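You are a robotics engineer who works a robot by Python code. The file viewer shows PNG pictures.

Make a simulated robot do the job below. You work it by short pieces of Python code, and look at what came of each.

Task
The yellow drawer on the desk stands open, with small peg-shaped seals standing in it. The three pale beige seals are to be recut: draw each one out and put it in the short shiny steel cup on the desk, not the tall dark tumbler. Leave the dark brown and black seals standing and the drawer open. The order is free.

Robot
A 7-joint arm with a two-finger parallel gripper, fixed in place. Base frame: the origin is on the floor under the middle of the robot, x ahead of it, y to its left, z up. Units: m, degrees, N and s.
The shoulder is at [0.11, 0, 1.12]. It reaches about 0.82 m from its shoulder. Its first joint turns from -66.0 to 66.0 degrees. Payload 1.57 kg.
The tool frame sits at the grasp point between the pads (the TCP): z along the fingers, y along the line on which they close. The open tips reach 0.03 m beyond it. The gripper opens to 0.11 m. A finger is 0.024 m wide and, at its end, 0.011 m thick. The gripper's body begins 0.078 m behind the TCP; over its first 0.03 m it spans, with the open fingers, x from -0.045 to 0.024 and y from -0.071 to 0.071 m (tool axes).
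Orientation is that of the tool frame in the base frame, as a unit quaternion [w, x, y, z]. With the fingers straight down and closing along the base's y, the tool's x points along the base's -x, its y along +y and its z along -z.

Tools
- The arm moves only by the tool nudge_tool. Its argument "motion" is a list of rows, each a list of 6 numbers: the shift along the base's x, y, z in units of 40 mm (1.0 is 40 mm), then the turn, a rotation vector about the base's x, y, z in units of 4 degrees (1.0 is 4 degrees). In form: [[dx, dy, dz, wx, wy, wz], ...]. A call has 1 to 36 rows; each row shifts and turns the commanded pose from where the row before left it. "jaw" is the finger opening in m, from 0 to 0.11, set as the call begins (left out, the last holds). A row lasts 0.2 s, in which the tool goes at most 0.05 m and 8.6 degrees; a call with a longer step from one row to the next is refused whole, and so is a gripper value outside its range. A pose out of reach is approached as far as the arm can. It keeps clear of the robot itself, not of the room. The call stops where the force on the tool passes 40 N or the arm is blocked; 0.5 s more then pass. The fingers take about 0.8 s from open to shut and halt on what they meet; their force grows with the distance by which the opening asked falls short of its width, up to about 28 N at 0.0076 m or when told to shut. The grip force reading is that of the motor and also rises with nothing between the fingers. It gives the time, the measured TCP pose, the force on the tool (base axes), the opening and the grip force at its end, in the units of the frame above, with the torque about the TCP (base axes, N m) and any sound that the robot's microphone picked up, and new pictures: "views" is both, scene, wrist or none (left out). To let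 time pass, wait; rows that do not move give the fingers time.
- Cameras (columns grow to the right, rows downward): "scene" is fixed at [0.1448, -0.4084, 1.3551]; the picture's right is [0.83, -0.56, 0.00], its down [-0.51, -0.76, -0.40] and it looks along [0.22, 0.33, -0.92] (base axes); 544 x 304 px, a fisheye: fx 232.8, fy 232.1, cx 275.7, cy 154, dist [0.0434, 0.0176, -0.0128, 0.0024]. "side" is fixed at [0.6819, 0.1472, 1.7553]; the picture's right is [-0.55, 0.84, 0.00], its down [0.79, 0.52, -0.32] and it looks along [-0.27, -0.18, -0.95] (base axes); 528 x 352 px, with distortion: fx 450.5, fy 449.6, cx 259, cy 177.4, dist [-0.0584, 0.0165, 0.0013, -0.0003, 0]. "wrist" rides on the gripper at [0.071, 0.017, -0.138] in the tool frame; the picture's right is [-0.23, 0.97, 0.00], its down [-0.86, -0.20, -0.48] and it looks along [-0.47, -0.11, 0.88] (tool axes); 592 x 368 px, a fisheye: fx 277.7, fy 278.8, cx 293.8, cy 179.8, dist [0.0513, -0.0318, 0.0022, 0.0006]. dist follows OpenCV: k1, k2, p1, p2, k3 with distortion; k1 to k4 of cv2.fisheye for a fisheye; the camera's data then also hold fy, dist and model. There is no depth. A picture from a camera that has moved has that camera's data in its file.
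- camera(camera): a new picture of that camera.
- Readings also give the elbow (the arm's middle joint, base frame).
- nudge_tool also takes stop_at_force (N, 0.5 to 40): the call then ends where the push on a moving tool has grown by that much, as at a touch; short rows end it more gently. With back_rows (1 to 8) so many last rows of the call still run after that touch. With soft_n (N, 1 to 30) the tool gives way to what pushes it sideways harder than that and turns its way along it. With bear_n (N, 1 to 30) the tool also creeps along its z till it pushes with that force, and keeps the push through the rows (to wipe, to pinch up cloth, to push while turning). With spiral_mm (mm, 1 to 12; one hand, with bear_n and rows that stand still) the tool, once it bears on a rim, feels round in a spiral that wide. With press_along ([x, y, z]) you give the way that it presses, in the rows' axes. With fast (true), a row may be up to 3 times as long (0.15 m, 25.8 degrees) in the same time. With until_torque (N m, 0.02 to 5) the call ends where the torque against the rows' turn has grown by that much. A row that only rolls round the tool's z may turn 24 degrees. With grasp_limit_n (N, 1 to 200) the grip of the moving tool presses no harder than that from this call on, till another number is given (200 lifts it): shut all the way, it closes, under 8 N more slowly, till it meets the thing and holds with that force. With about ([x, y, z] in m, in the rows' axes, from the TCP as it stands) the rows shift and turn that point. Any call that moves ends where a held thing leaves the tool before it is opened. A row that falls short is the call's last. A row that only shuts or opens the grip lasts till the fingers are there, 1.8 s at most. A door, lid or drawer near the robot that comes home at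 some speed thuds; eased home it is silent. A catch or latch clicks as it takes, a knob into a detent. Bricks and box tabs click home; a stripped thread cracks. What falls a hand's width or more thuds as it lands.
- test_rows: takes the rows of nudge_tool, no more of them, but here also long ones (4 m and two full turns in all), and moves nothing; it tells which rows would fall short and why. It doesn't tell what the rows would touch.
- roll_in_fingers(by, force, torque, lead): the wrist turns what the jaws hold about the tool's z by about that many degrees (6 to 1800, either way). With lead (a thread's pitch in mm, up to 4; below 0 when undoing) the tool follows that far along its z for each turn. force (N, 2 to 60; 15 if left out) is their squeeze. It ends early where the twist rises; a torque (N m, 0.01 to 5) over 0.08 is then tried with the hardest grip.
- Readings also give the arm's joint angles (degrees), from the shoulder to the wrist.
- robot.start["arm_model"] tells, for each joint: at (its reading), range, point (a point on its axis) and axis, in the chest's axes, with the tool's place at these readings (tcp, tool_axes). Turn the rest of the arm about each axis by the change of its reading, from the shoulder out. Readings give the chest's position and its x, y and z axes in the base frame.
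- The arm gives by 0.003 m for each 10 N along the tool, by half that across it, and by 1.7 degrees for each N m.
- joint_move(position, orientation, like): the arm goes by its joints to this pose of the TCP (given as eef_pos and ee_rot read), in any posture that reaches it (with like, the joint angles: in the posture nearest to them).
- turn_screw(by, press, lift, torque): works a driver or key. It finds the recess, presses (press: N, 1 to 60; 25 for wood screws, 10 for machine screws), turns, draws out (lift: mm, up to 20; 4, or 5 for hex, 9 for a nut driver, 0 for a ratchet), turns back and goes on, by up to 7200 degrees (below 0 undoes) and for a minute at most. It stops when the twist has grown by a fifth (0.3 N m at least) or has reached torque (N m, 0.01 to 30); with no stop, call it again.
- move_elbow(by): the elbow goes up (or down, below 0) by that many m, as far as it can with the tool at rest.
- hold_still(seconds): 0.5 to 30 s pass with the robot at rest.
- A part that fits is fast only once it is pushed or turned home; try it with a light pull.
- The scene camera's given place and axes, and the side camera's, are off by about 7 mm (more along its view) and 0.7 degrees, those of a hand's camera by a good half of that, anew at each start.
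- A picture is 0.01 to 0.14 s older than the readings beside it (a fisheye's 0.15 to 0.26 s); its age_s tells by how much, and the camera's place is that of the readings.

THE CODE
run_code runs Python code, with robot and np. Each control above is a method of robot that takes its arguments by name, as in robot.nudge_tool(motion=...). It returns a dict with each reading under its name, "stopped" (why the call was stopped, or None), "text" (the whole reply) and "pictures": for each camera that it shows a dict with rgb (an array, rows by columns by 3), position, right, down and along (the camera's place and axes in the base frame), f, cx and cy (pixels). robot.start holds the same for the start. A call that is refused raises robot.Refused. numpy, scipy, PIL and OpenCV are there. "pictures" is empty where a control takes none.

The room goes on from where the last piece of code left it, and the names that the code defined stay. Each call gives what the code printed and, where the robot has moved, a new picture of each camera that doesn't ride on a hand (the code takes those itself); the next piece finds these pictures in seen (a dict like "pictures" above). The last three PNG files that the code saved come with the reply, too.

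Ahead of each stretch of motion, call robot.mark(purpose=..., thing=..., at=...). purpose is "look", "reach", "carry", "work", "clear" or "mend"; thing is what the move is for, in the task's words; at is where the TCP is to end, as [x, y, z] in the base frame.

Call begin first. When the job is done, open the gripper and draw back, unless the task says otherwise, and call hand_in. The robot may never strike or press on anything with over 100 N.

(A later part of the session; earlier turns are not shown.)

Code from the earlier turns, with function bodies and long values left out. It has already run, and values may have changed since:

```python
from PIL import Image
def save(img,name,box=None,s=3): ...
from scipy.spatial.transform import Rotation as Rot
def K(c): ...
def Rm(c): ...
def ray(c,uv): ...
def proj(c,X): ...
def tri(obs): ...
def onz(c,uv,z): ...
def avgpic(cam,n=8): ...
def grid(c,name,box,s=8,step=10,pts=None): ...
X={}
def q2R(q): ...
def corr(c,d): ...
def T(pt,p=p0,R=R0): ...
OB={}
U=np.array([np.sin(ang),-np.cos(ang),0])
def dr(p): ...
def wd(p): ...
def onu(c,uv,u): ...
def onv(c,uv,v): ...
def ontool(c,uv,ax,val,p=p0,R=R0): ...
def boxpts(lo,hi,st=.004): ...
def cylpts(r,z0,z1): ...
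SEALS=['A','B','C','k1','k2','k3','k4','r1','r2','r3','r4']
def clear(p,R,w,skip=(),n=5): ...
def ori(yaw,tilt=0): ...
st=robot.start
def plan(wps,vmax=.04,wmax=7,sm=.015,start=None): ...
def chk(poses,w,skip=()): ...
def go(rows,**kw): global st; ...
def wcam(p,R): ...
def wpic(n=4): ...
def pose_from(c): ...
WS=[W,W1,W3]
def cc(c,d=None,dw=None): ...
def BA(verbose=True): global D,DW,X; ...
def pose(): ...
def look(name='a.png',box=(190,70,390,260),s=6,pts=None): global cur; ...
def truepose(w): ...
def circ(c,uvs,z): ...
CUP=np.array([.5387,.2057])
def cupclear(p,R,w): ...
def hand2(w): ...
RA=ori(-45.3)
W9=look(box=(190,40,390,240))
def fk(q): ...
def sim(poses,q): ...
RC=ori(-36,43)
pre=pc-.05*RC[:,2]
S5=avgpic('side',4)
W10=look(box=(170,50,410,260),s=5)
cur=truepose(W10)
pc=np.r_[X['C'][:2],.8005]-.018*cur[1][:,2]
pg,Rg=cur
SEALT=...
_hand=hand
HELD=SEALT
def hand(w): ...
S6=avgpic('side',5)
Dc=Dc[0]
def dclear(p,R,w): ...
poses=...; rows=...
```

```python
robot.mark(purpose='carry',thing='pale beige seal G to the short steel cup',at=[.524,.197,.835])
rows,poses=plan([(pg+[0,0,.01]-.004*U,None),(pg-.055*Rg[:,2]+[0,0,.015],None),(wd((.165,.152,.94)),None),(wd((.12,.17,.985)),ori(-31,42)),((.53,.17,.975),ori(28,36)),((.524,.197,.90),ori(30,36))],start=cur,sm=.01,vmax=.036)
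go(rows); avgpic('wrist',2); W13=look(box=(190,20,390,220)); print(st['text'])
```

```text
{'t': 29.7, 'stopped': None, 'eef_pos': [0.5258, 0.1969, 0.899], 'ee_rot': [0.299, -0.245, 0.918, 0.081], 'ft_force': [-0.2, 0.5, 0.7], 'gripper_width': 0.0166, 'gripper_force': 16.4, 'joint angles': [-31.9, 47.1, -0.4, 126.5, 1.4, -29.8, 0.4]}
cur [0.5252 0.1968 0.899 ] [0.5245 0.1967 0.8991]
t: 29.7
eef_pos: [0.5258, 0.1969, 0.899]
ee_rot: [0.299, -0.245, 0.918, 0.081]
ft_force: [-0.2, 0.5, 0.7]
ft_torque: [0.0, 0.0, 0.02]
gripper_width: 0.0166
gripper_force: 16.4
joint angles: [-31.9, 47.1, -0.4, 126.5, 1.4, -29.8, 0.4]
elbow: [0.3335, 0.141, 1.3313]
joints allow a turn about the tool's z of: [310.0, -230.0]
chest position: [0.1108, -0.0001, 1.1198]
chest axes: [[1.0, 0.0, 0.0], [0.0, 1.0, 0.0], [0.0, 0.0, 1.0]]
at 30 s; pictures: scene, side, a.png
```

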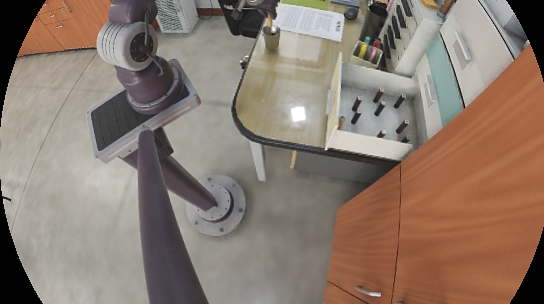

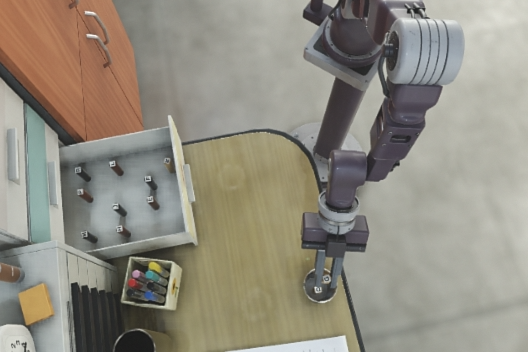

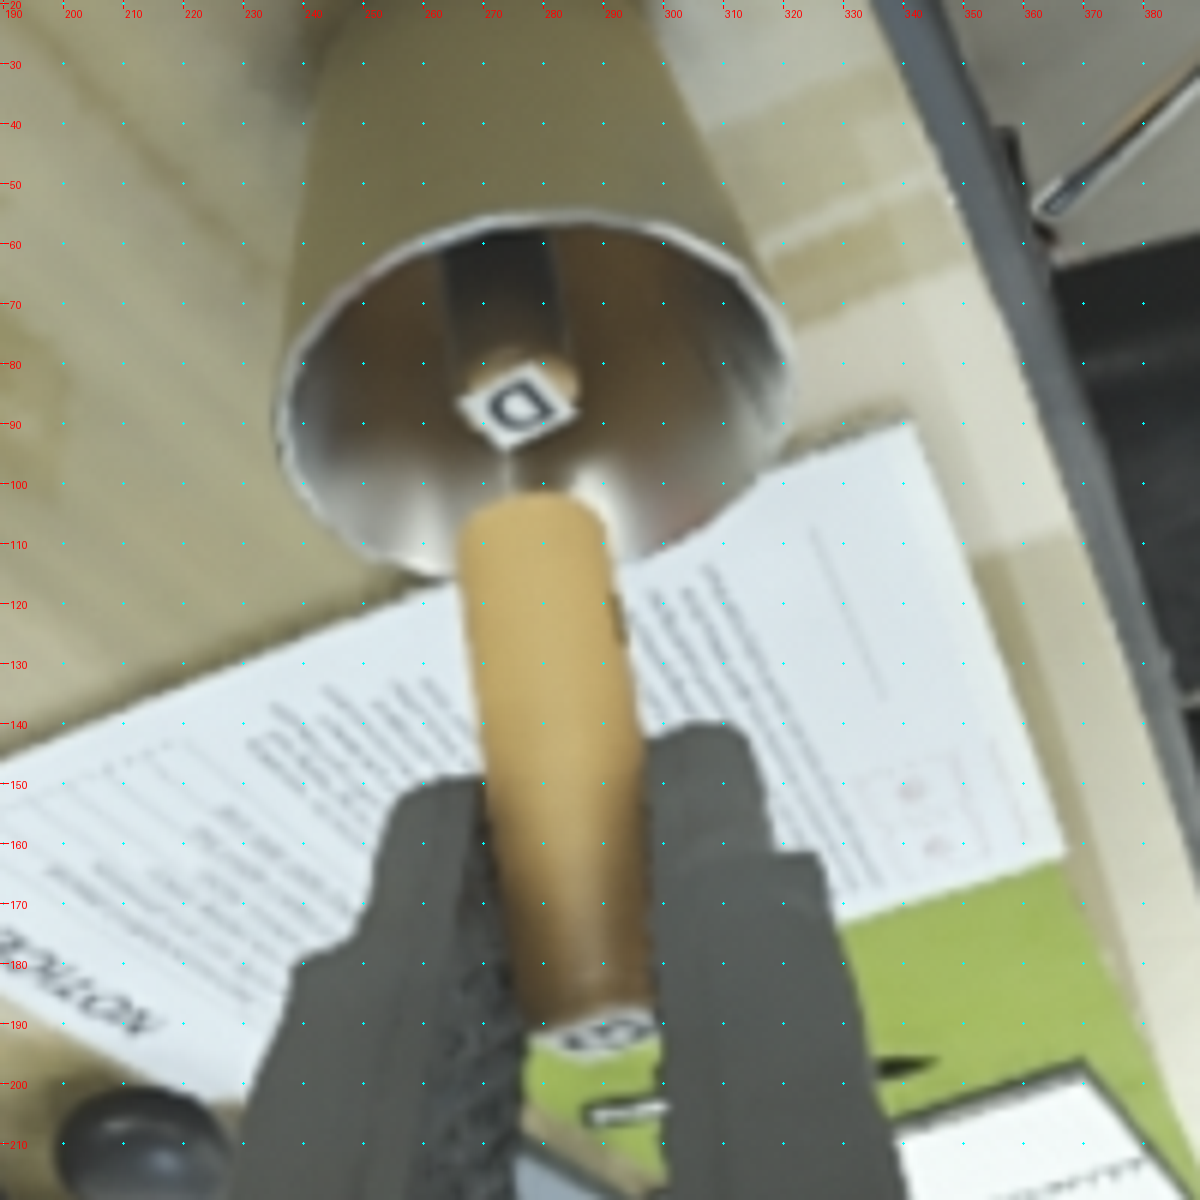

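```python
rim13=[(236,90),(239,78),(250,66),(262,59.5),(272,56.2),(286,55.5),(300,57.5),(311,63.5),(318.5,72),(321.5,82),(238.5,99),(246,108),(260,115)]
srim=[(318.5,267.9),(303.3,286.5),(322,301.7),(337,285),(310,270.8),(329,271.3),(308.5,297.5),(333.5,295.5)]
for z in(.812,.815,.818): print(z,circ(cc(W13),rim13,z),circ(cc(S6),srim,z))
Dc,e=tri([(cc(W13),(276,87.1)),(cc(S6),(317.6,288.8))]); print(Dc,e)
CUP=circ(cc(W13),rim13,.8155)[0][:2]
def dclear(p,R,w,Ds=None):
    Ds=[Dc] if Ds is None else Ds
    f=lambda Q:min(np.hypot(np.maximum(0,np.linalg.norm(Q[:,:2]-d[:2],axis=1)-.0085),np.maximum(0,Q[:,2]-d[2])).min() for d in Ds)
    Q=p+HELD@R.T
    return round(float(f(p+hand2(w)@R.T))*1000,1),round(float(f(Q))*1000,1),round(float(Q[:,2].min()),3),round(float(np.linalg.norm(Q[:,:2]-CUP,axis=1).max()),4)
e=np.array([np.cos(np.radians(30)),np.sin(np.radians(30))])
for t in(36,39):
  for off in(-.018,-.020,-.022):
    for z in(.834,.838,.842):
        p=np.r_[CUP+off*e,z];R=ori(30,t); print(t,off,z,cupclear(p,R,.022),dclear(p,R,.017))
```

```text
0.812 (array([0.5365, 0.2058, 0.0335]), np.float64(0.0003448798165439568)) (array([0.5374, 0.2055, 0.0347]), np.float64(0.00068365125853663))
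0.815 (array([0.5337, 0.2045, 0.0329]), np.float64(0.00033823382707312555)) (array([0.5379, 0.2054, 0.0346]), np.float64(0.0006814848779685759))
0.818 (array([0.5309, 0.2033, 0.0322]), np.float64(0.00033158783760010163)) (array([0.5383, 0.2052, 0.0345]), np.float64(0.0006793184972616537))
[0.5452 0.2066 0.8006] [array([-0.2, -0. ]), array([0.1, 0. ])]
36 -0.018 0.834 3.1 (9.8, 4.9, 0.773, 0.0217)
36 -0.018 0.838 4.8 (13.0, 5.3, 0.777, 0.0217)
36 -0.018 0.842 6.4 (16.2, 5.8, 0.781, 0.0217)
36 -0.02 0.834 1.9 (11.0, 6.9, 0.773, 0.0237)
36 -0.02 0.838 3.7 (14.2, 7.3, 0.777, 0.0237)
36 -0.02 0.842 5.4 (17.4, 7.8, 0.781, 0.0237)
36 -0.022 0.834 0.9 (12.2, 8.9, 0.773, 0.0257)
36 -0.022 0.838 2.5 (15.3, 9.3, 0.777, 0.0257)
36 -0.022 0.842 4.2 (18.5, 9.8, 0.781, 0.0257)
39 -0.018 0.834 3.6 (9.7, 3.3, 0.773, 0.0185)
39 -0.018 0.838 5.4 (12.7, 3.5, 0.777, 0.0185)
39 -0.018 0.842 7.1 (15.8, 3.8, 0.781, 0.0185)
39 -0.02 0.834 2.3 (10.9, 5.2, 0.773, 0.0205)
39 -0.02 0.838 4.3 (14.0, 5.5, 0.777, 0.0205)
39 -0.02 0.842 6.1 (17.0, 5.7, 0.781, 0.0205)
39 -0.022 0.834 1.3 (12.1, 7.2, 0.773, 0.0225)
39 -0.022 0.838 3.1 (15.2, 7.4, 0.777, 0.0225)
39 -0.022 0.842 5.0 (18.3, 7.7, 0.781, 0.0225)
at 30 s; pictures: none, as the robot has not moved
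```

```python
CUP=np.array([.5373,.2058])
def cupclear(p,R,w):
    Q=p+hand2(w)@R.T; r=np.linalg.norm(Q[:,:2]-CUP,axis=1); z=Q[:,2]
    zz=np.clip(z,.741,.812); rw=.0247+(zz-.741)/.071*.0083
    d=np.where(z>.812,np.hypot(np.maximum(0,np.abs(r-.034)-.001),z-.812),rw-r); return round(float(d.min())*1000,1)
tgt=np.r_[CUP-.019*e,.833]
rows,poses=plan([(tgt,None)],start=cur,vmax=.022)
print([cupclear(p,R,.022) for p,R in poses],dclear(*poses[-1],.017))
robot.mark(purpose='carry',thing='pale beige seal G into the short steel cup',at=tgt.round(4).tolist())
go(rows); avgpic('wrist',2); W14=look(box=(190,60,390,260)); print(cupclear(*cur,.022))
if st['stopped'] is None and np.linalg.norm(st['ft_force'])<2.5 and cupclear(*cur,.022)>1.5:
    robot.mark(purpose='clear',thing='pale beige seal G in the steel cup',at=tgt.round(4).tolist())
    go([[0]*6],jaw=.0225); avgpic('wrist',2); W15=look('b.png',box=(190,60,390,260)); print(st['text'])
```

```text
[56.3, 52.0, 39.2, 22.6, 9.2, 5.4, 3.9] (7.3, 1.5, 0.772, 0.0225)
{'t': 31.2, 'stopped': None, 'eef_pos': [0.5201, 0.1959, 0.8329], 'ee_rot': [0.3, -0.245, 0.918, 0.081], 'ft_force': [-0.5, 0.3, 0.1], 'gripper_width': 0.0166, 'gripper_force': 16.5, 'joint angles': [-31.4, 59.0, 0.8, 124.4, 2.5, -39.7, -0.8]}
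cur [0.5198 0.1959 0.8334] [0.5195 0.1959 0.834 ]
3.2
{'t': 32.0, 'stopped': None, 'eef_pos': [0.5199, 0.1958, 0.8328], 'ee_rot': [0.298, -0.246, 0.919, 0.08], 'ft_force': [-0.6, 0.1, 0.4], 'gripper_width': 0.0223, 'gripper_force': 0.0, 'joint angles': [-31.4, 59.0, 0.8, 124.4, 2.5, -39.6, -0.8]}
cur [0.5195 0.1958 0.8334] [0.5192 0.1958 0.834 ]
t: 32.0
eef_pos: [0.5199, 0.1958, 0.8328]
ee_rot: [0.298, -0.246, 0.919, 0.08]
ft_force: [-0.6, 0.1, 0.4]
mean force: [0.13, -0.54, -0.27]
ft_torque: [-0.02, 0.0, 0.01]
gripper_width: 0.0223
gripper_force: 0.0
joint angles: [-31.4, 59.0, 0.8, 124.4, 2.5, -39.6, -0.8]
elbow: [0.3644, 0.1593, 1.2718]
joints allow a turn about the tool's z of: [300.0, -230.0]
chest position: [0.1108, -0.0001, 1.1198]
chest axes: [[1.0, 0.0, 0.0], [0.0, 1.0, 0.0], [0.0, 0.0, 1.0]]
at 32 s; pictures: scene, side, a.png, b.png
```

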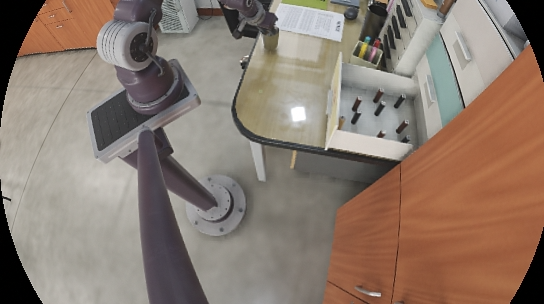

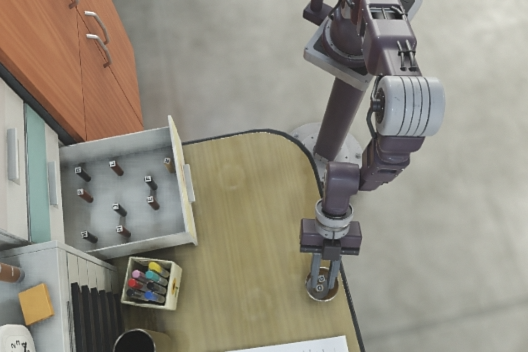

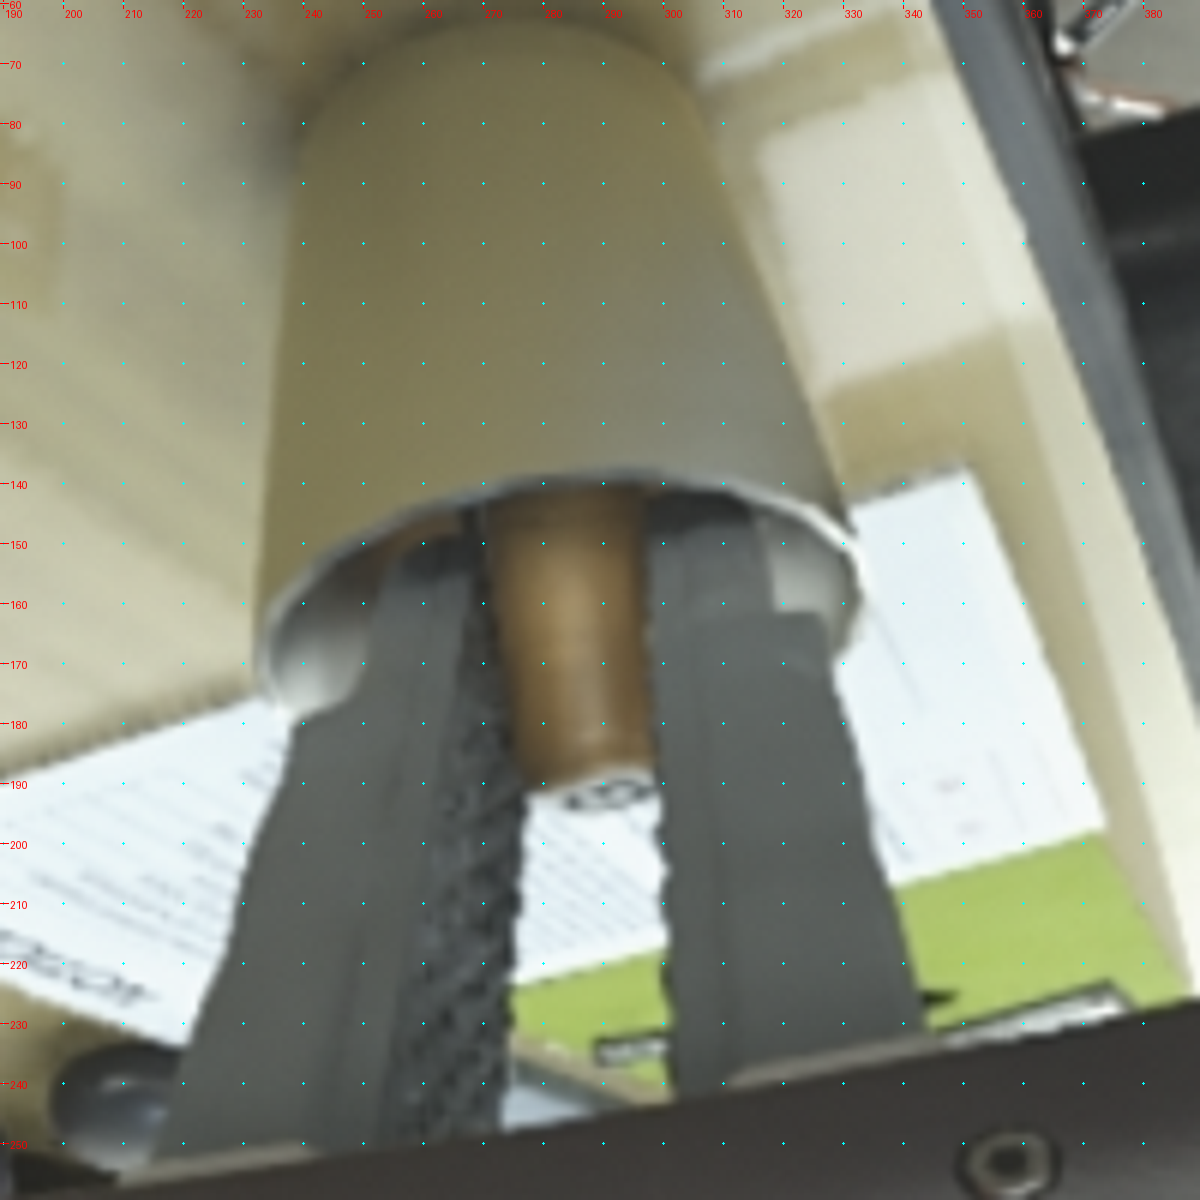

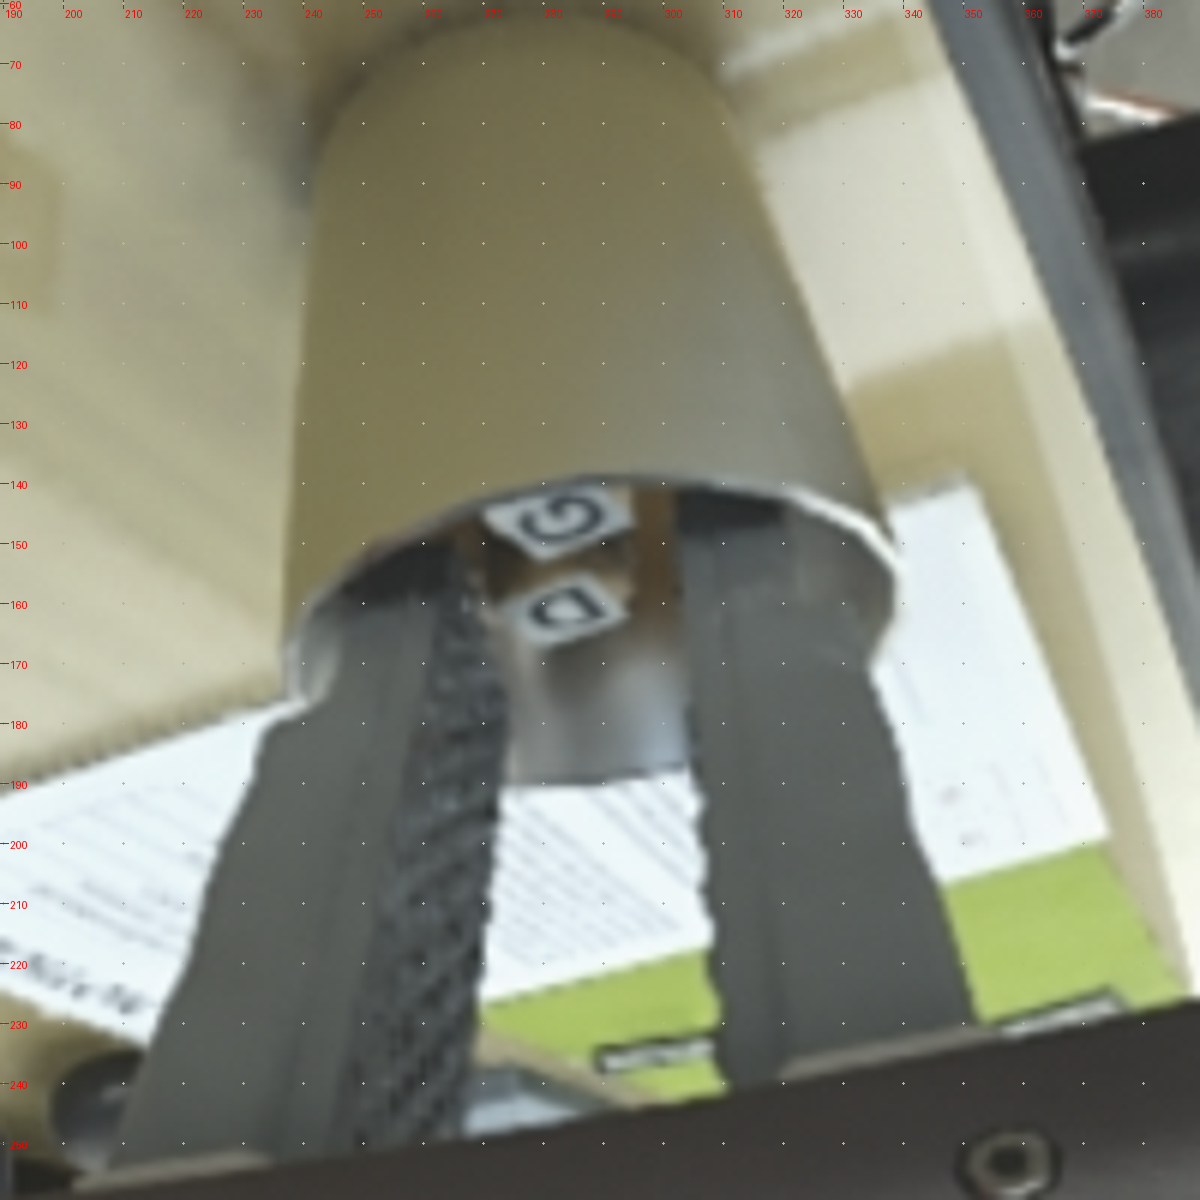

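```python
HELD=None; SEALS.remove('C')
S7=avgpic('side',4);S7['id']='side'; grid(S7,'b.png',(50,105,210,265),6,pts=proj(cc(S7),[X[s] for s in SEALS]))
robot.mark(purpose='clear',thing='pale beige seal G in the steel cup',at=[.518,.195,.88])
rows,poses=plan([((.518,.195,.88),None)],start=cur,vmax=.03); print([cupclear(p,R,.0225) for p,R in poses])
go(rows); avgpic('wrist',1); W16=look(box=(190,20,390,220))
A=X['A']; print(A,dr(A))
rows,poses=plan([((.52,.12,.955),ori(16,30)),((.502,-.20,.965),ori(-43,1)),((A[0]+.002,A[1]-.002,.93),RA),((A[0]+.001,A[1]-.001,.858),RA)],start=cur,sm=.015,vmax=.04)
chk(poses,.032); print(robot.test_rows(motion=rows)['text']); print(sim(poses,st['joint angles']).round())
print([ (dr(p).round(3).tolist()) for p,R in poses[-8:]])
```

```text
[2.9, 5.5, 17.4, 32.2, 37.3]
{'t': 33.5, 'stopped': None, 'eef_pos': [0.5185, 0.1959, 0.8799], 'ee_rot': [0.298, -0.246, 0.919, 0.08], 'ft_force': [-0.2, -0.4, 0.6], 'gripper_width': 0.0223, 'gripper_force': 0.1, 'joint angles': [-31.8, 50.2, 0.4, 127.4, 2.5, -33.7, -0.5]}
cur [0.5175 0.1952 0.8807] [0.5166 0.1945 0.8815]
[ 0.4927 -0.224   0.8134] [0.0272 0.0719 0.8134]
18 rows [((12.6, 18), ('fing', 'front')), ((13.9, 18), ('fing', 'A')), ((27.9, 18), ('fing', 'k4')), ((31.2, 18), ('fing', 'sideR')), ((108.4, 11), ('fing', 'sideL')), ((144.9, 11), ('fing', 'r4'))]
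every row is in reach
[[-32.  49.  -0. 128.   3. -32.  -0.]
 [-31.  44.  -1. 129.   4. -27.   1.]
 [-30.  39.  -4. 129.   5. -19.   3.]
 [-29.  34.  -6. 129.   5. -12.   4.]
 [-23.  33.  -5. 128.   5.  -8.   6.]
 [-18.  32.  -4. 127.   4.  -3.   8.]
 [-12.  31.  -3. 125.   4.   2.   9.]
 [ -6.  31.  -2. 123.   4.   8.  10.]
 [ -1.  32.  -2. 119.   5.  13.  11.]
 [  3.  33.  -3. 115.   5.  20.  12.]
 [  7.  35.  -3. 110.   5.  26.  13.]
 [ 11.  37.  -4. 105.   5.  33.  14.]
 [ 14.  40.  -6.  98.   5.  39.  16.]
 [ 18.  43.  -6.  93.   6.  43.  17.]
 [ 21.  47.  -6.  92.   6.  41.  16.]
 [ 21.  52.  -5.  92.   7.  36.  15.]
 [ 22.  55.  -5.  92.   7.  33.  15.]
 [ 22.  56.  -5.  92.   7.  33.  15.]]
[[-0.042, 0.161, 0.962], [-0.02, 0.137, 0.963], [0.001, 0.113, 0.964], [0.019, 0.09, 0.955], [0.029, 0.074, 0.925], [0.029, 0.072, 0.888], [0.029, 0.072, 0.866], [0.029, 0.072, 0.858]]
at 34 s; pictures: scene, side, b.png, a.png
```

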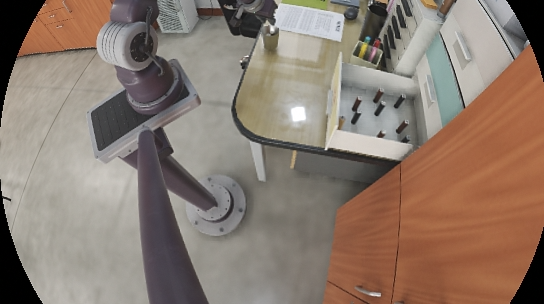

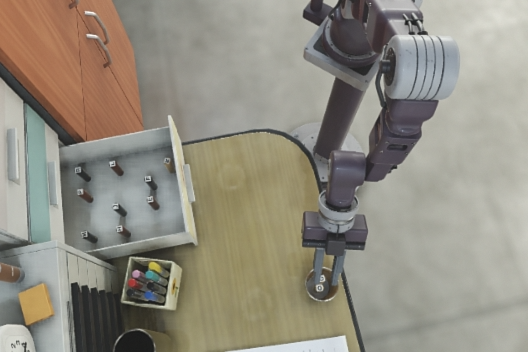

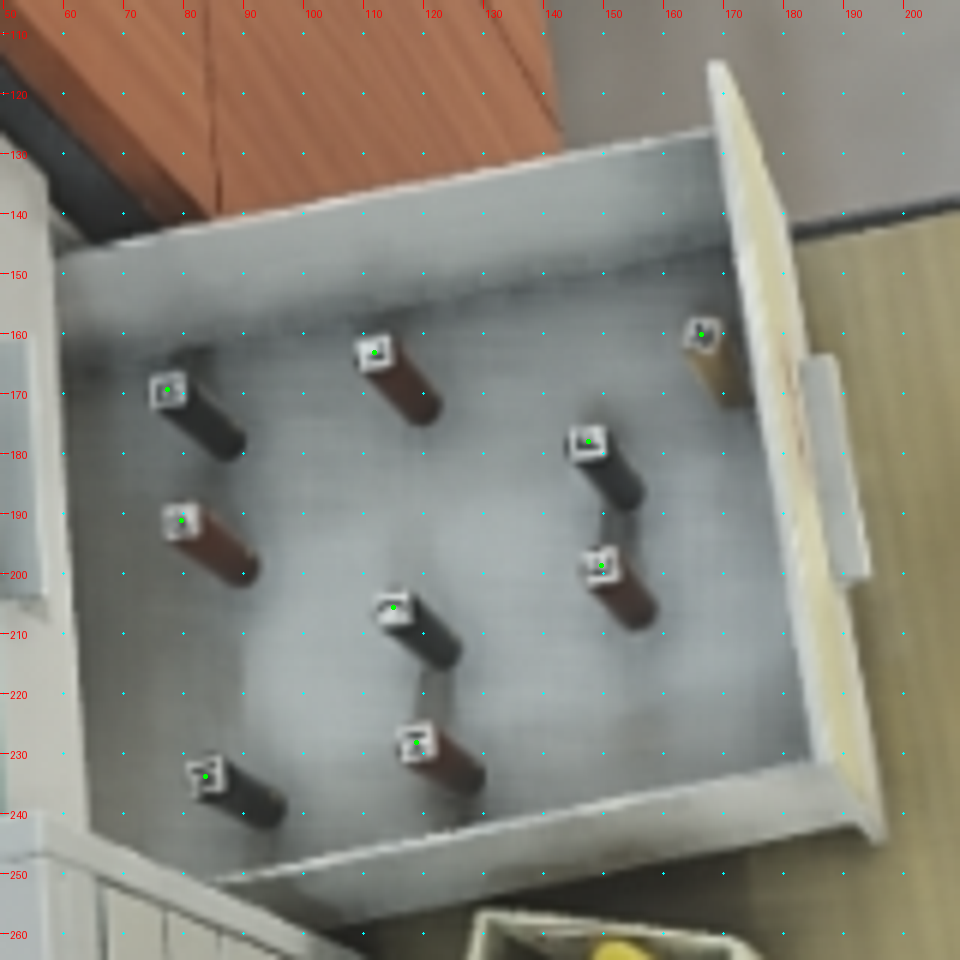

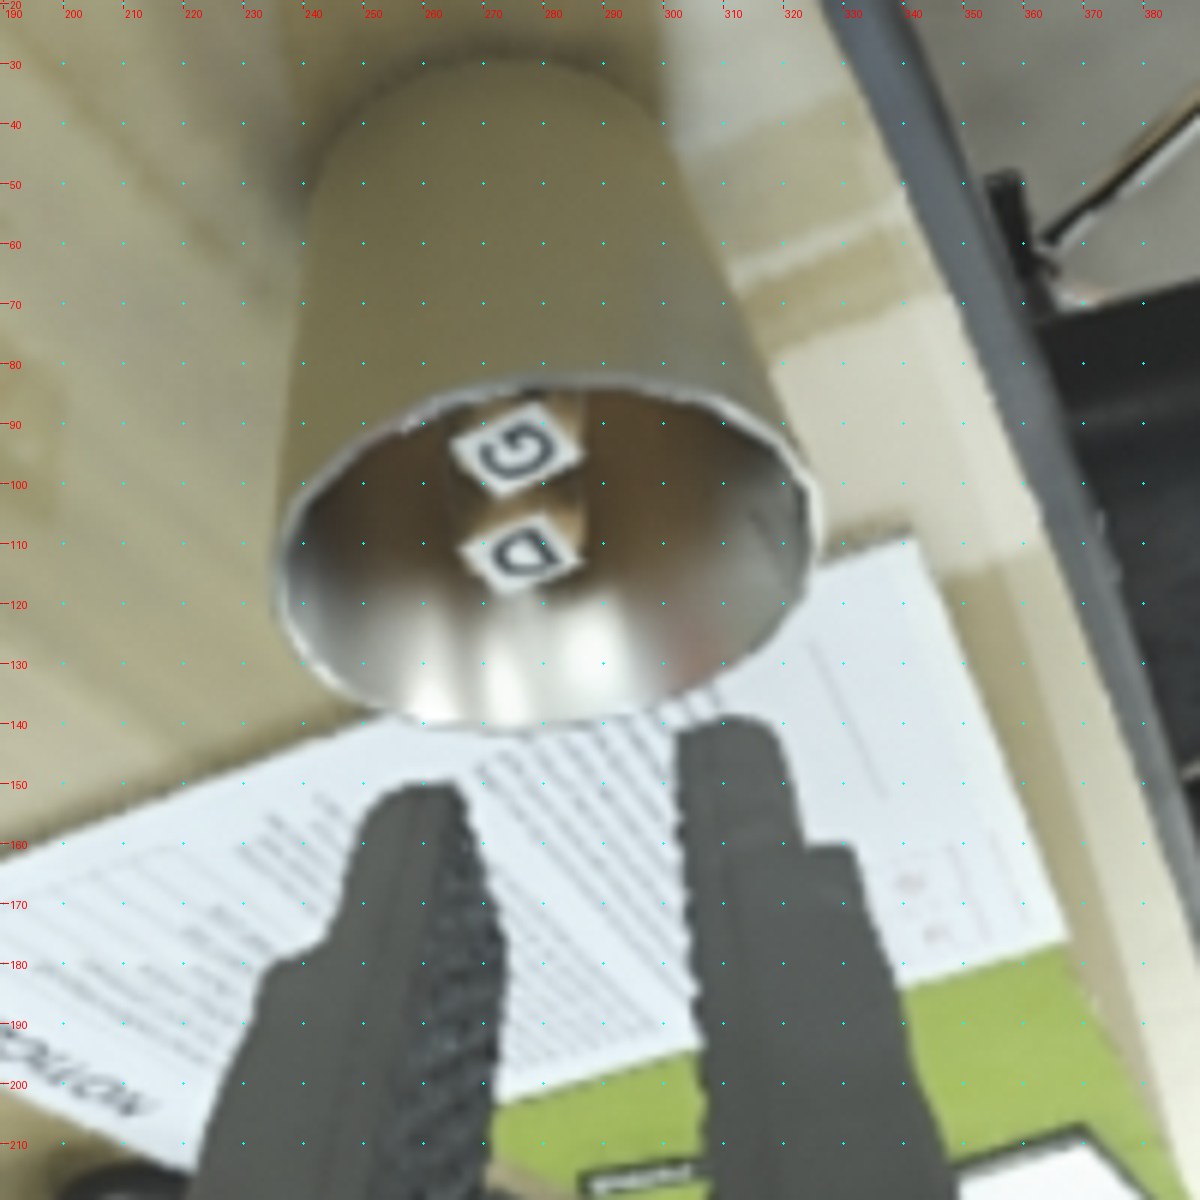

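```python
robot.mark(purpose='reach',thing='pale beige seal K by the drawer front',at=[round(A[0],4),round(A[1],4),.826])
rows,poses=plan([((.52,.12,.955),ori(16,30)),((.501,-.21,.972),ori(-44,0)),((A[0]+.002,A[1]-.002,.935),RA),((A[0]+.001,A[1]-.001,.858),RA)],start=cur,sm=.015,vmax=.038)
chk(poses,.036)
go(rows,jaw=.036); avgpic('wrist',1); W17=look(box=(150,40,450,260),s=4); print(dr(cur[0]),clear(*cur,.036))
S8=avgpic('side',5);S8['id']='side';C8=avgpic('scene',4);C8['id']='scene'
tp=[cur[0]+cur[1]@np.array([a,b,.029]) for a in(-.012,.012) for b in(-.018,.018)]
grid(S8,'t1.png',(130,115,200,195),8,pts=proj(cc(S8),tp+[A]));grid(C8,'t2.png',(310,70,380,150),8,pts=proj(cc(C8),tp+[A]))
Image.fromarray(np.hstack([np.array(Image.open(n)) for n in('t1.png','t2.png')])).save('b.png')
import os; os.remove('t1.png');os.remove('t2.png')
grid(S8,'c.png',(295,260,345,310),16,step=5)
```

```text
18 rows [((12.6, 18), ('fing', 'front')), ((15.0, 18), ('fing', 'A')), ((27.6, 18), ('fing', 'k4')), ((29.2, 18), ('fing', 'sideR')), ((111.8, 10), ('fing', 'sideL')), ((146.6, 11), ('fing', 'r4'))]
{'t': 37.6, 'stopped': None, 'eef_pos': [0.4968, -0.2253, 0.857], 'ee_rot': [0.001, 0.386, 0.923, 0.001], 'ft_force': [-0.1, -0.1, -0.9], 'gripper_width': 0.0366, 'gripper_force': 0.0, 'joint angles': [21.4, 56.3, -4.8, 91.3, 7.4, 32.6, 15.1]}
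cur [ 0.4954 -0.2244  0.8575] [ 0.494  -0.2236  0.8579]
[0.0295 0.0735 0.8575] [(13.4, 'fing', 'front'), (13.6, 'fing', 'A'), (26.4, 'fing', 'k4'), (30.7, 'fing', 'sideR'), (48.4, 'body', 'front')]
at 38 s; pictures: scene, side, a.png, b.png, c.png
```

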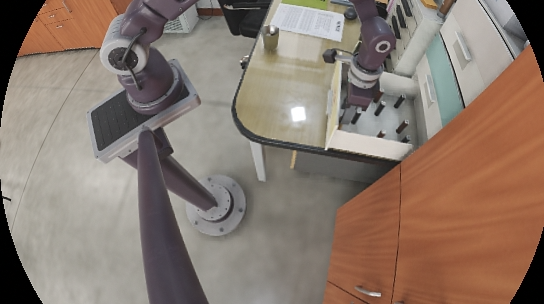

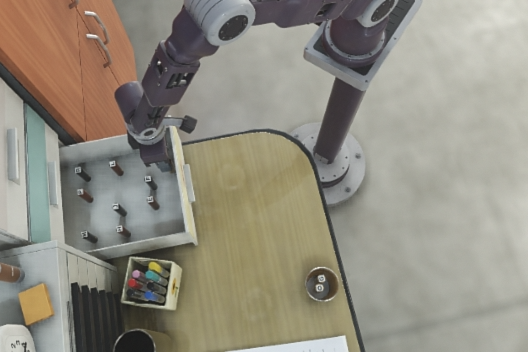

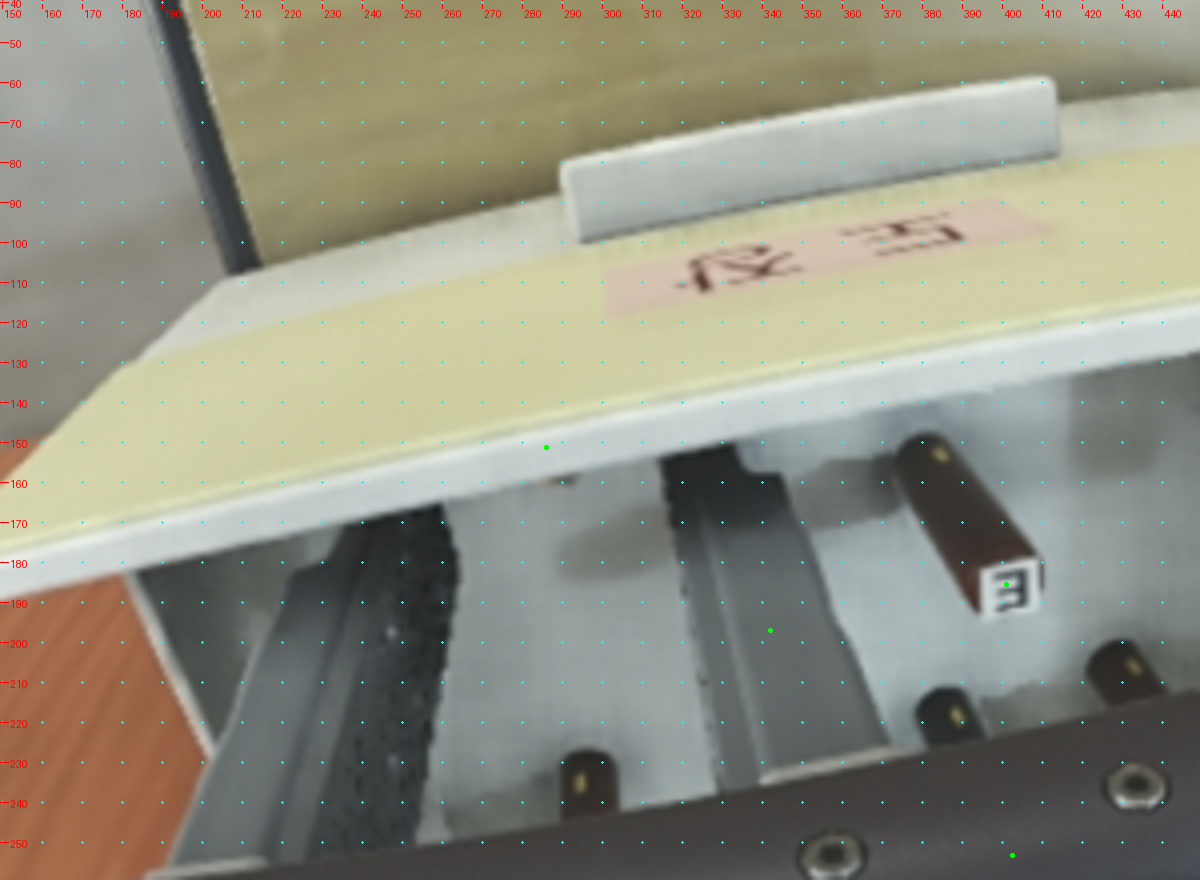

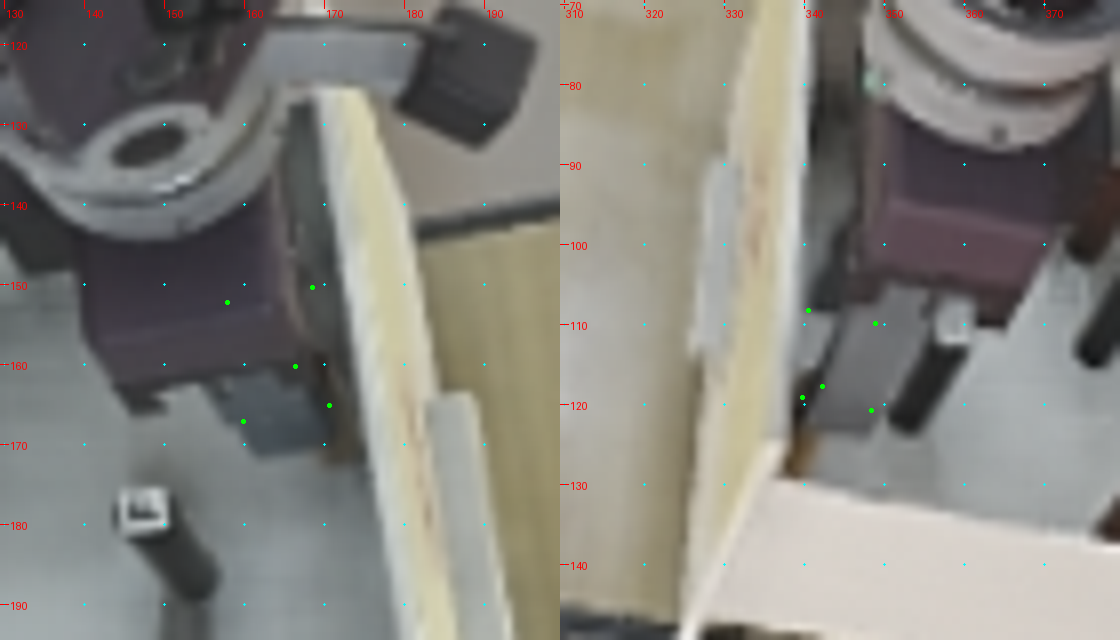

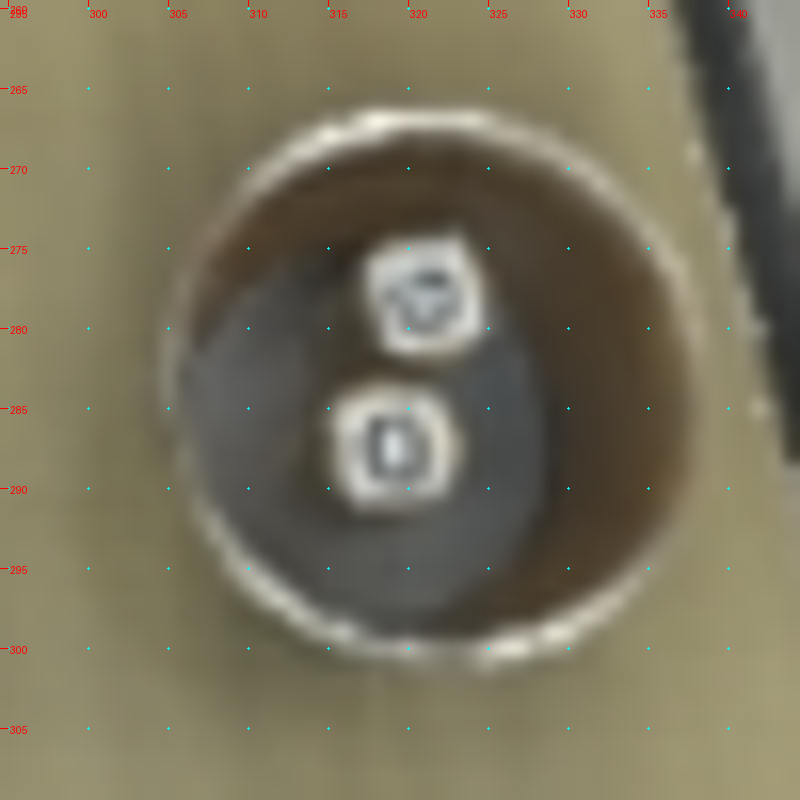

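```python
rows,poses=plan([((A[0]+.0005,A[1]-.0005,.8265),None)],start=cur,vmax=.018); chk(poses,.036,('A',))
go(rows)
if st['stopped'] is None and np.linalg.norm(st['ft_force'])<2.5:
    go([[0]*6],jaw=0,grasp_limit_n=15)
W18=look(box=(150,40,450,260),s=4)
C9=avgpic('scene',4);C9['id']='scene';grid(C9,'b.png',(310,70,380,150),8)
CUP=circ(cc(S8),[(320,266.9),(304.9,284),(323,300.3),(338.4,283),(310.5,270.8),(332,271),(310,296),(333,296.3)],.811)[0][:2]
Ds=[onz(cc(S8),(319.2,287.3),.801),onz(cc(S8),(321.1,278),.801)]
print(CUP,[d[:2]-CUP for d in Ds])
for a in range(0,360,15):
    q=CUP+.015*np.array([np.cos(np.radians(a)),np.sin(np.radians(a))]); print(a,[round(float(np.linalg.norm(q-d[:2]))*1000,1) for d in Ds])
```

```text
4 rows [((11.8, 4), ('fing', 'front')), ((17.4, 4), ('body', 'front')), ((24.7, 2), ('fing', 'k4')), ((28.9, 4), ('fing', 'sideR'))]
{'t': 38.7, 'stopped': None, 'eef_pos': [0.4932, -0.2239, 0.8263], 'ee_rot': [0.001, 0.386, 0.923, 0.001], 'ft_force': [-0.4, 0.3, -1.2], 'gripper_width': 0.0366, 'gripper_force': 0.0, 'joint angles': [21.7, 60.3, -4.3, 91.2, 7.9, 28.7, 14.7]}
{'t': 40.1, 'stopped': None, 'eef_pos': [0.4933, -0.2239, 0.8263], 'ee_rot': [0.001, 0.386, 0.923, 0.0], 'ft_force': [0.2, 0.2, -0.4], 'gripper_width': 0.0168, 'gripper_force': 12.6, 'joint angles': [21.7, 60.3, -4.3, 91.2, 7.9, 28.7, 14.7]}
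cur [ 0.4928 -0.2239  0.8264] [ 0.4923 -0.2239  0.8265]
[0.5332 0.2071] [array([0.0077, 0.0005]), array([-0.0109, -0.0061])]
0 [7.3, 26.6]
15 [7.6, 27.3]
30 [8.8, 27.5]
45 [10.5, 27.2]
60 [12.5, 26.5]
75 [14.5, 25.3]
90 [16.4, 23.7]
105 [18.1, 21.7]
120 [19.6, 19.3]
135 [20.9, 16.7]
150 [21.8, 13.7]
165 [22.4, 10.6]
180 [22.7, 7.3]
195 [22.6, 4.2]
210 [22.2, 2.5]
225 [21.4, 4.6]
240 [20.3, 7.7]
255 [18.9, 11.0]
270 [17.3, 14.1]
285 [15.5, 17.0]
300 [13.5, 19.7]
315 [11.5, 22.0]
330 [9.6, 23.9]
345 [8.1, 25.5]
at 40 s; pictures: scene, side, a.png, b.png
```

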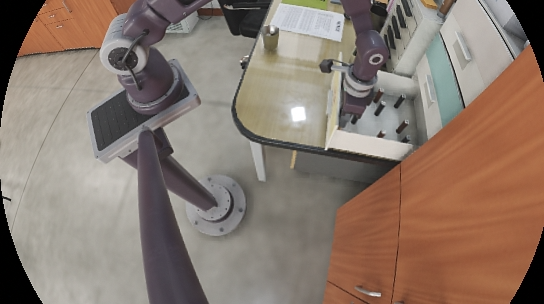

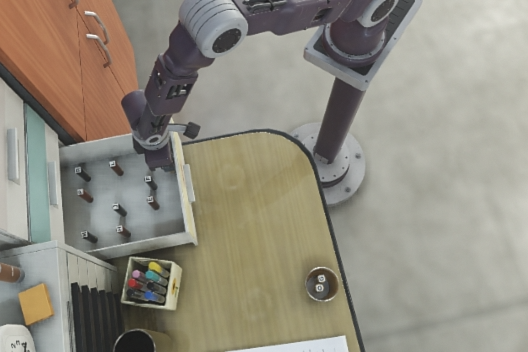

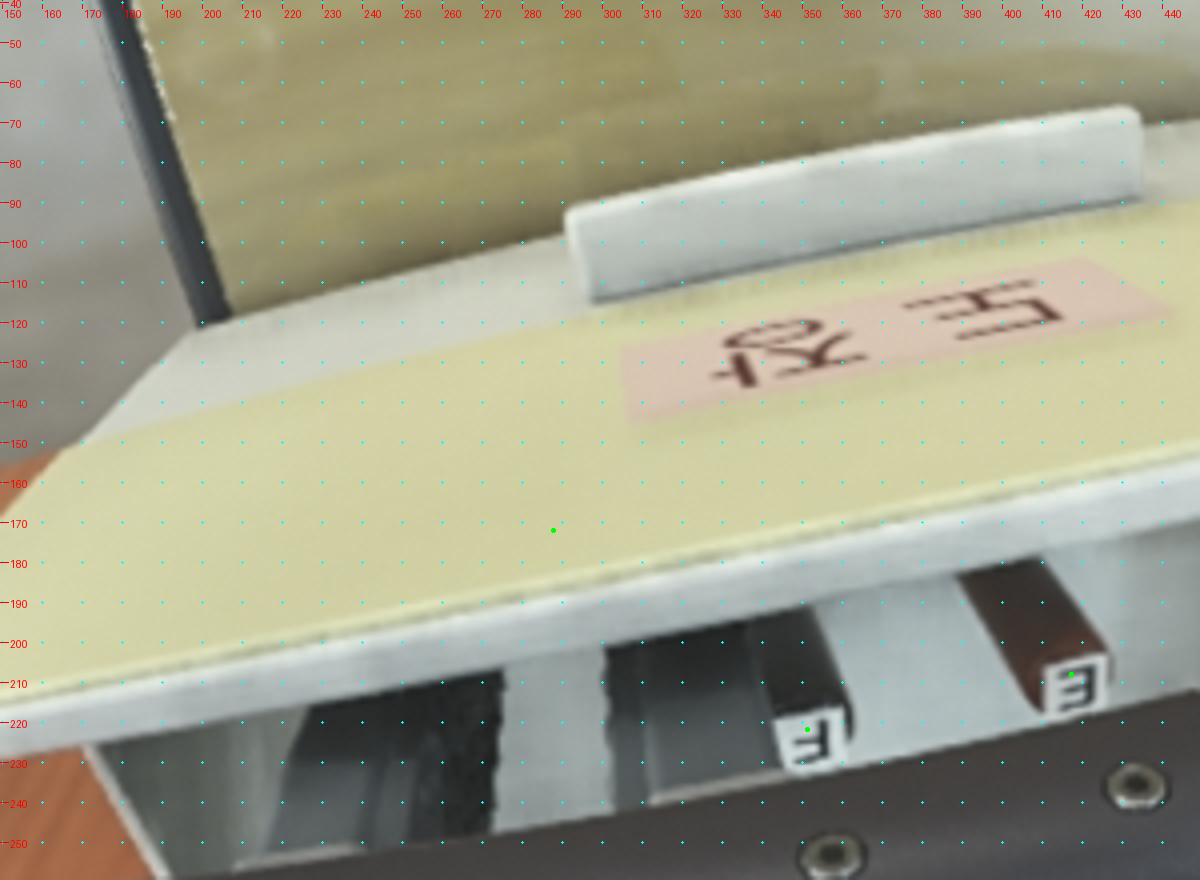

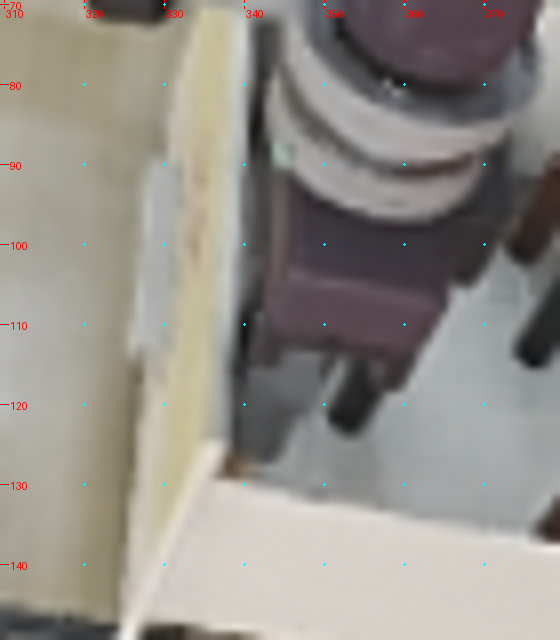

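```python
pg,Rg=cur
HELD=(np.array([[A[0]+.0085*np.cos(a),A[1]+.0085*np.sin(a),z] for a in np.linspace(0,6.283,16) for z in np.linspace(.7535,.8135,16)])-pg)@Rg
spot=CUP+.016*np.array([np.cos(np.radians(119)),np.sin(np.radians(119))])
robot.mark(purpose='carry',thing='pale beige seal K to the short steel cup',at=[round(spot[0],4),round(spot[1],4),.846])
rows,poses=plan([(pg+[0,0,.1]+.003*U,None),(np.r_[(pg+.003*U)[:2],1.0],None),((.505,-.10,1.0),None),((.524,.2,.96),None),(np.r_[spot,.90],None)],start=cur,sm=.016,vmax=.04)
chk(poses[1:],.017,('A',)); t=robot.test_rows(motion=rows)['text']; print(t); print([ (dr(p).round(3).tolist()) for p,R in poses[:9]])
if 'every row' in t and min(clear(p,R,.017,('A',))[0][0] for p,R in poses[2:])>10:
    go(rows); avgpic('wrist',2); W19=look(box=(210,60,370,220),s=7)
```

```text
18 rows [((9.4, 0), ('seal', 'floor')), ((11.5, 0), ('fing', 'front')), ((15.1, 0), ('seal', 'front')), ((27.1, 0), ('body', 'front')), ((34.1, 1), ('fing', 'k4')), ((42.1, 2), ('seal', 'k4'))]
every row is in reach
[[0.027, 0.072, 0.826], [0.028, 0.072, 0.836], [0.028, 0.072, 0.866], [0.03, 0.072, 0.906], [0.03, 0.072, 0.945], [0.029, 0.073, 0.984], [0.014, 0.091, 1.0], [-0.012, 0.121, 1.0], [-0.038, 0.151, 1.0]]
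{'t': 44.3, 'stopped': None, 'eef_pos': [0.5251, 0.2222, 0.9], 'ee_rot': [0.002, 0.386, 0.922, 0.0], 'ft_force': [-0.4, -0.2, 0.1], 'gripper_width': 0.0166, 'gripper_force': 13.7, 'joint angles': [-37.1, 53.8, -5.6, 83.8, 6.5, 42.6, 74.4]}
cur [0.5241 0.2223 0.9002] [0.5232 0.2223 0.9003]
at 44 s; pictures: scene, side, a.png
```

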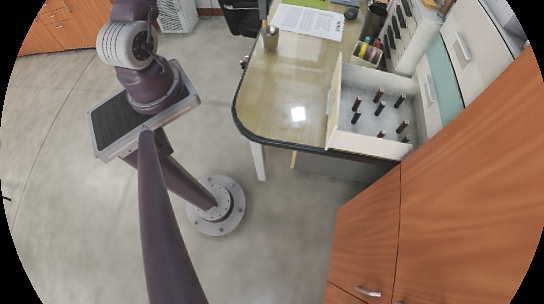

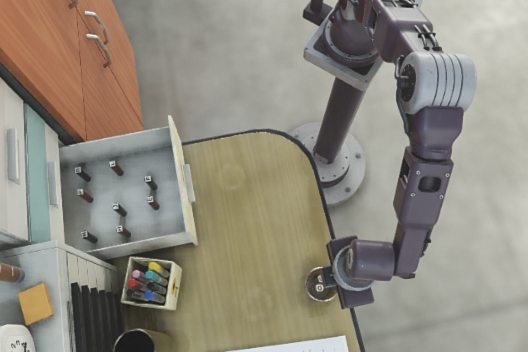

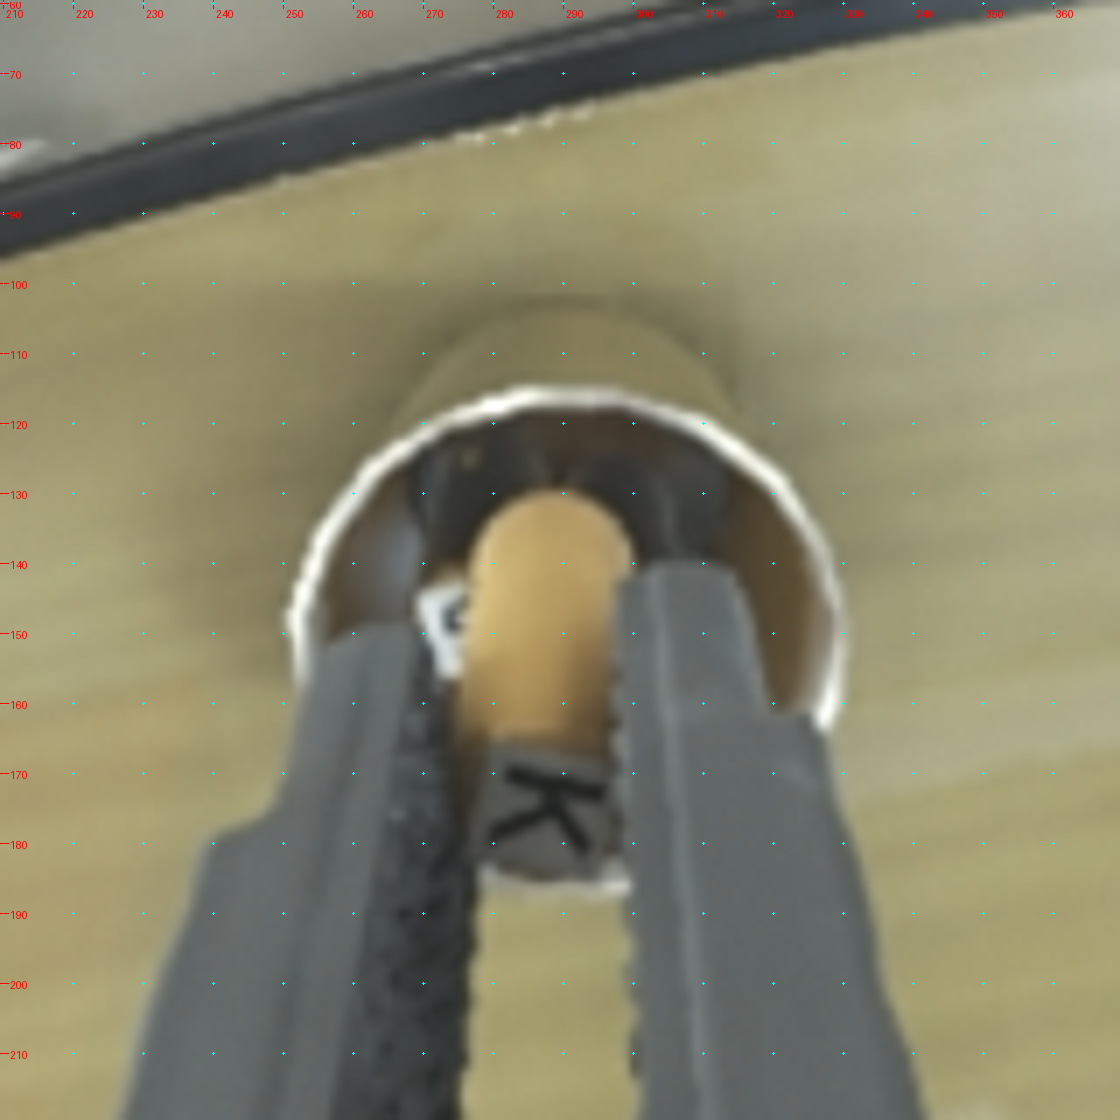

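```python
c19=cc(W19); p19,R19=pose_from(W19)
rim19=[(252.7,156),(252.2,147),(255.5,136),(262.5,126.5),(272,120),(284,116.3),(298,116.7),(310,121),(321,129),(327,139),(329.8,150),(327.3,162),(297,186),(282,185.5)]
for z in(.809,.811,.813): print(circ(c19,rim19,z))
cw_=circ(c19,rim19,.811)[0][:2]
top=onz(c19,(288,175),p19[2]-.013); foot=onz(c19,(288.4,140.2),p19[2]-.073)
print('top',top[:2]-cw_,'foot',foot[:2]-cw_,'tcp',p19[:2]-cw_,'want',spot-CUP,'cur',cur[0][:2]-CUP)
```

```text
(array([0.5357, 0.2056, 0.0347]), np.float64(0.0006312748030890686))
(array([0.5353, 0.2064, 0.0344]), np.float64(0.0006257894978900294))
(array([0.5348, 0.2071, 0.0341]), np.float64(0.0006203041926978597))
top [-0.0107  0.0143] foot [-0.0111  0.0145] tcp [-0.0121  0.0159] want [-0.0078  0.014 ] cur [-0.0091  0.0151]
at 44 s; pictures: none, as the robot has not moved
```

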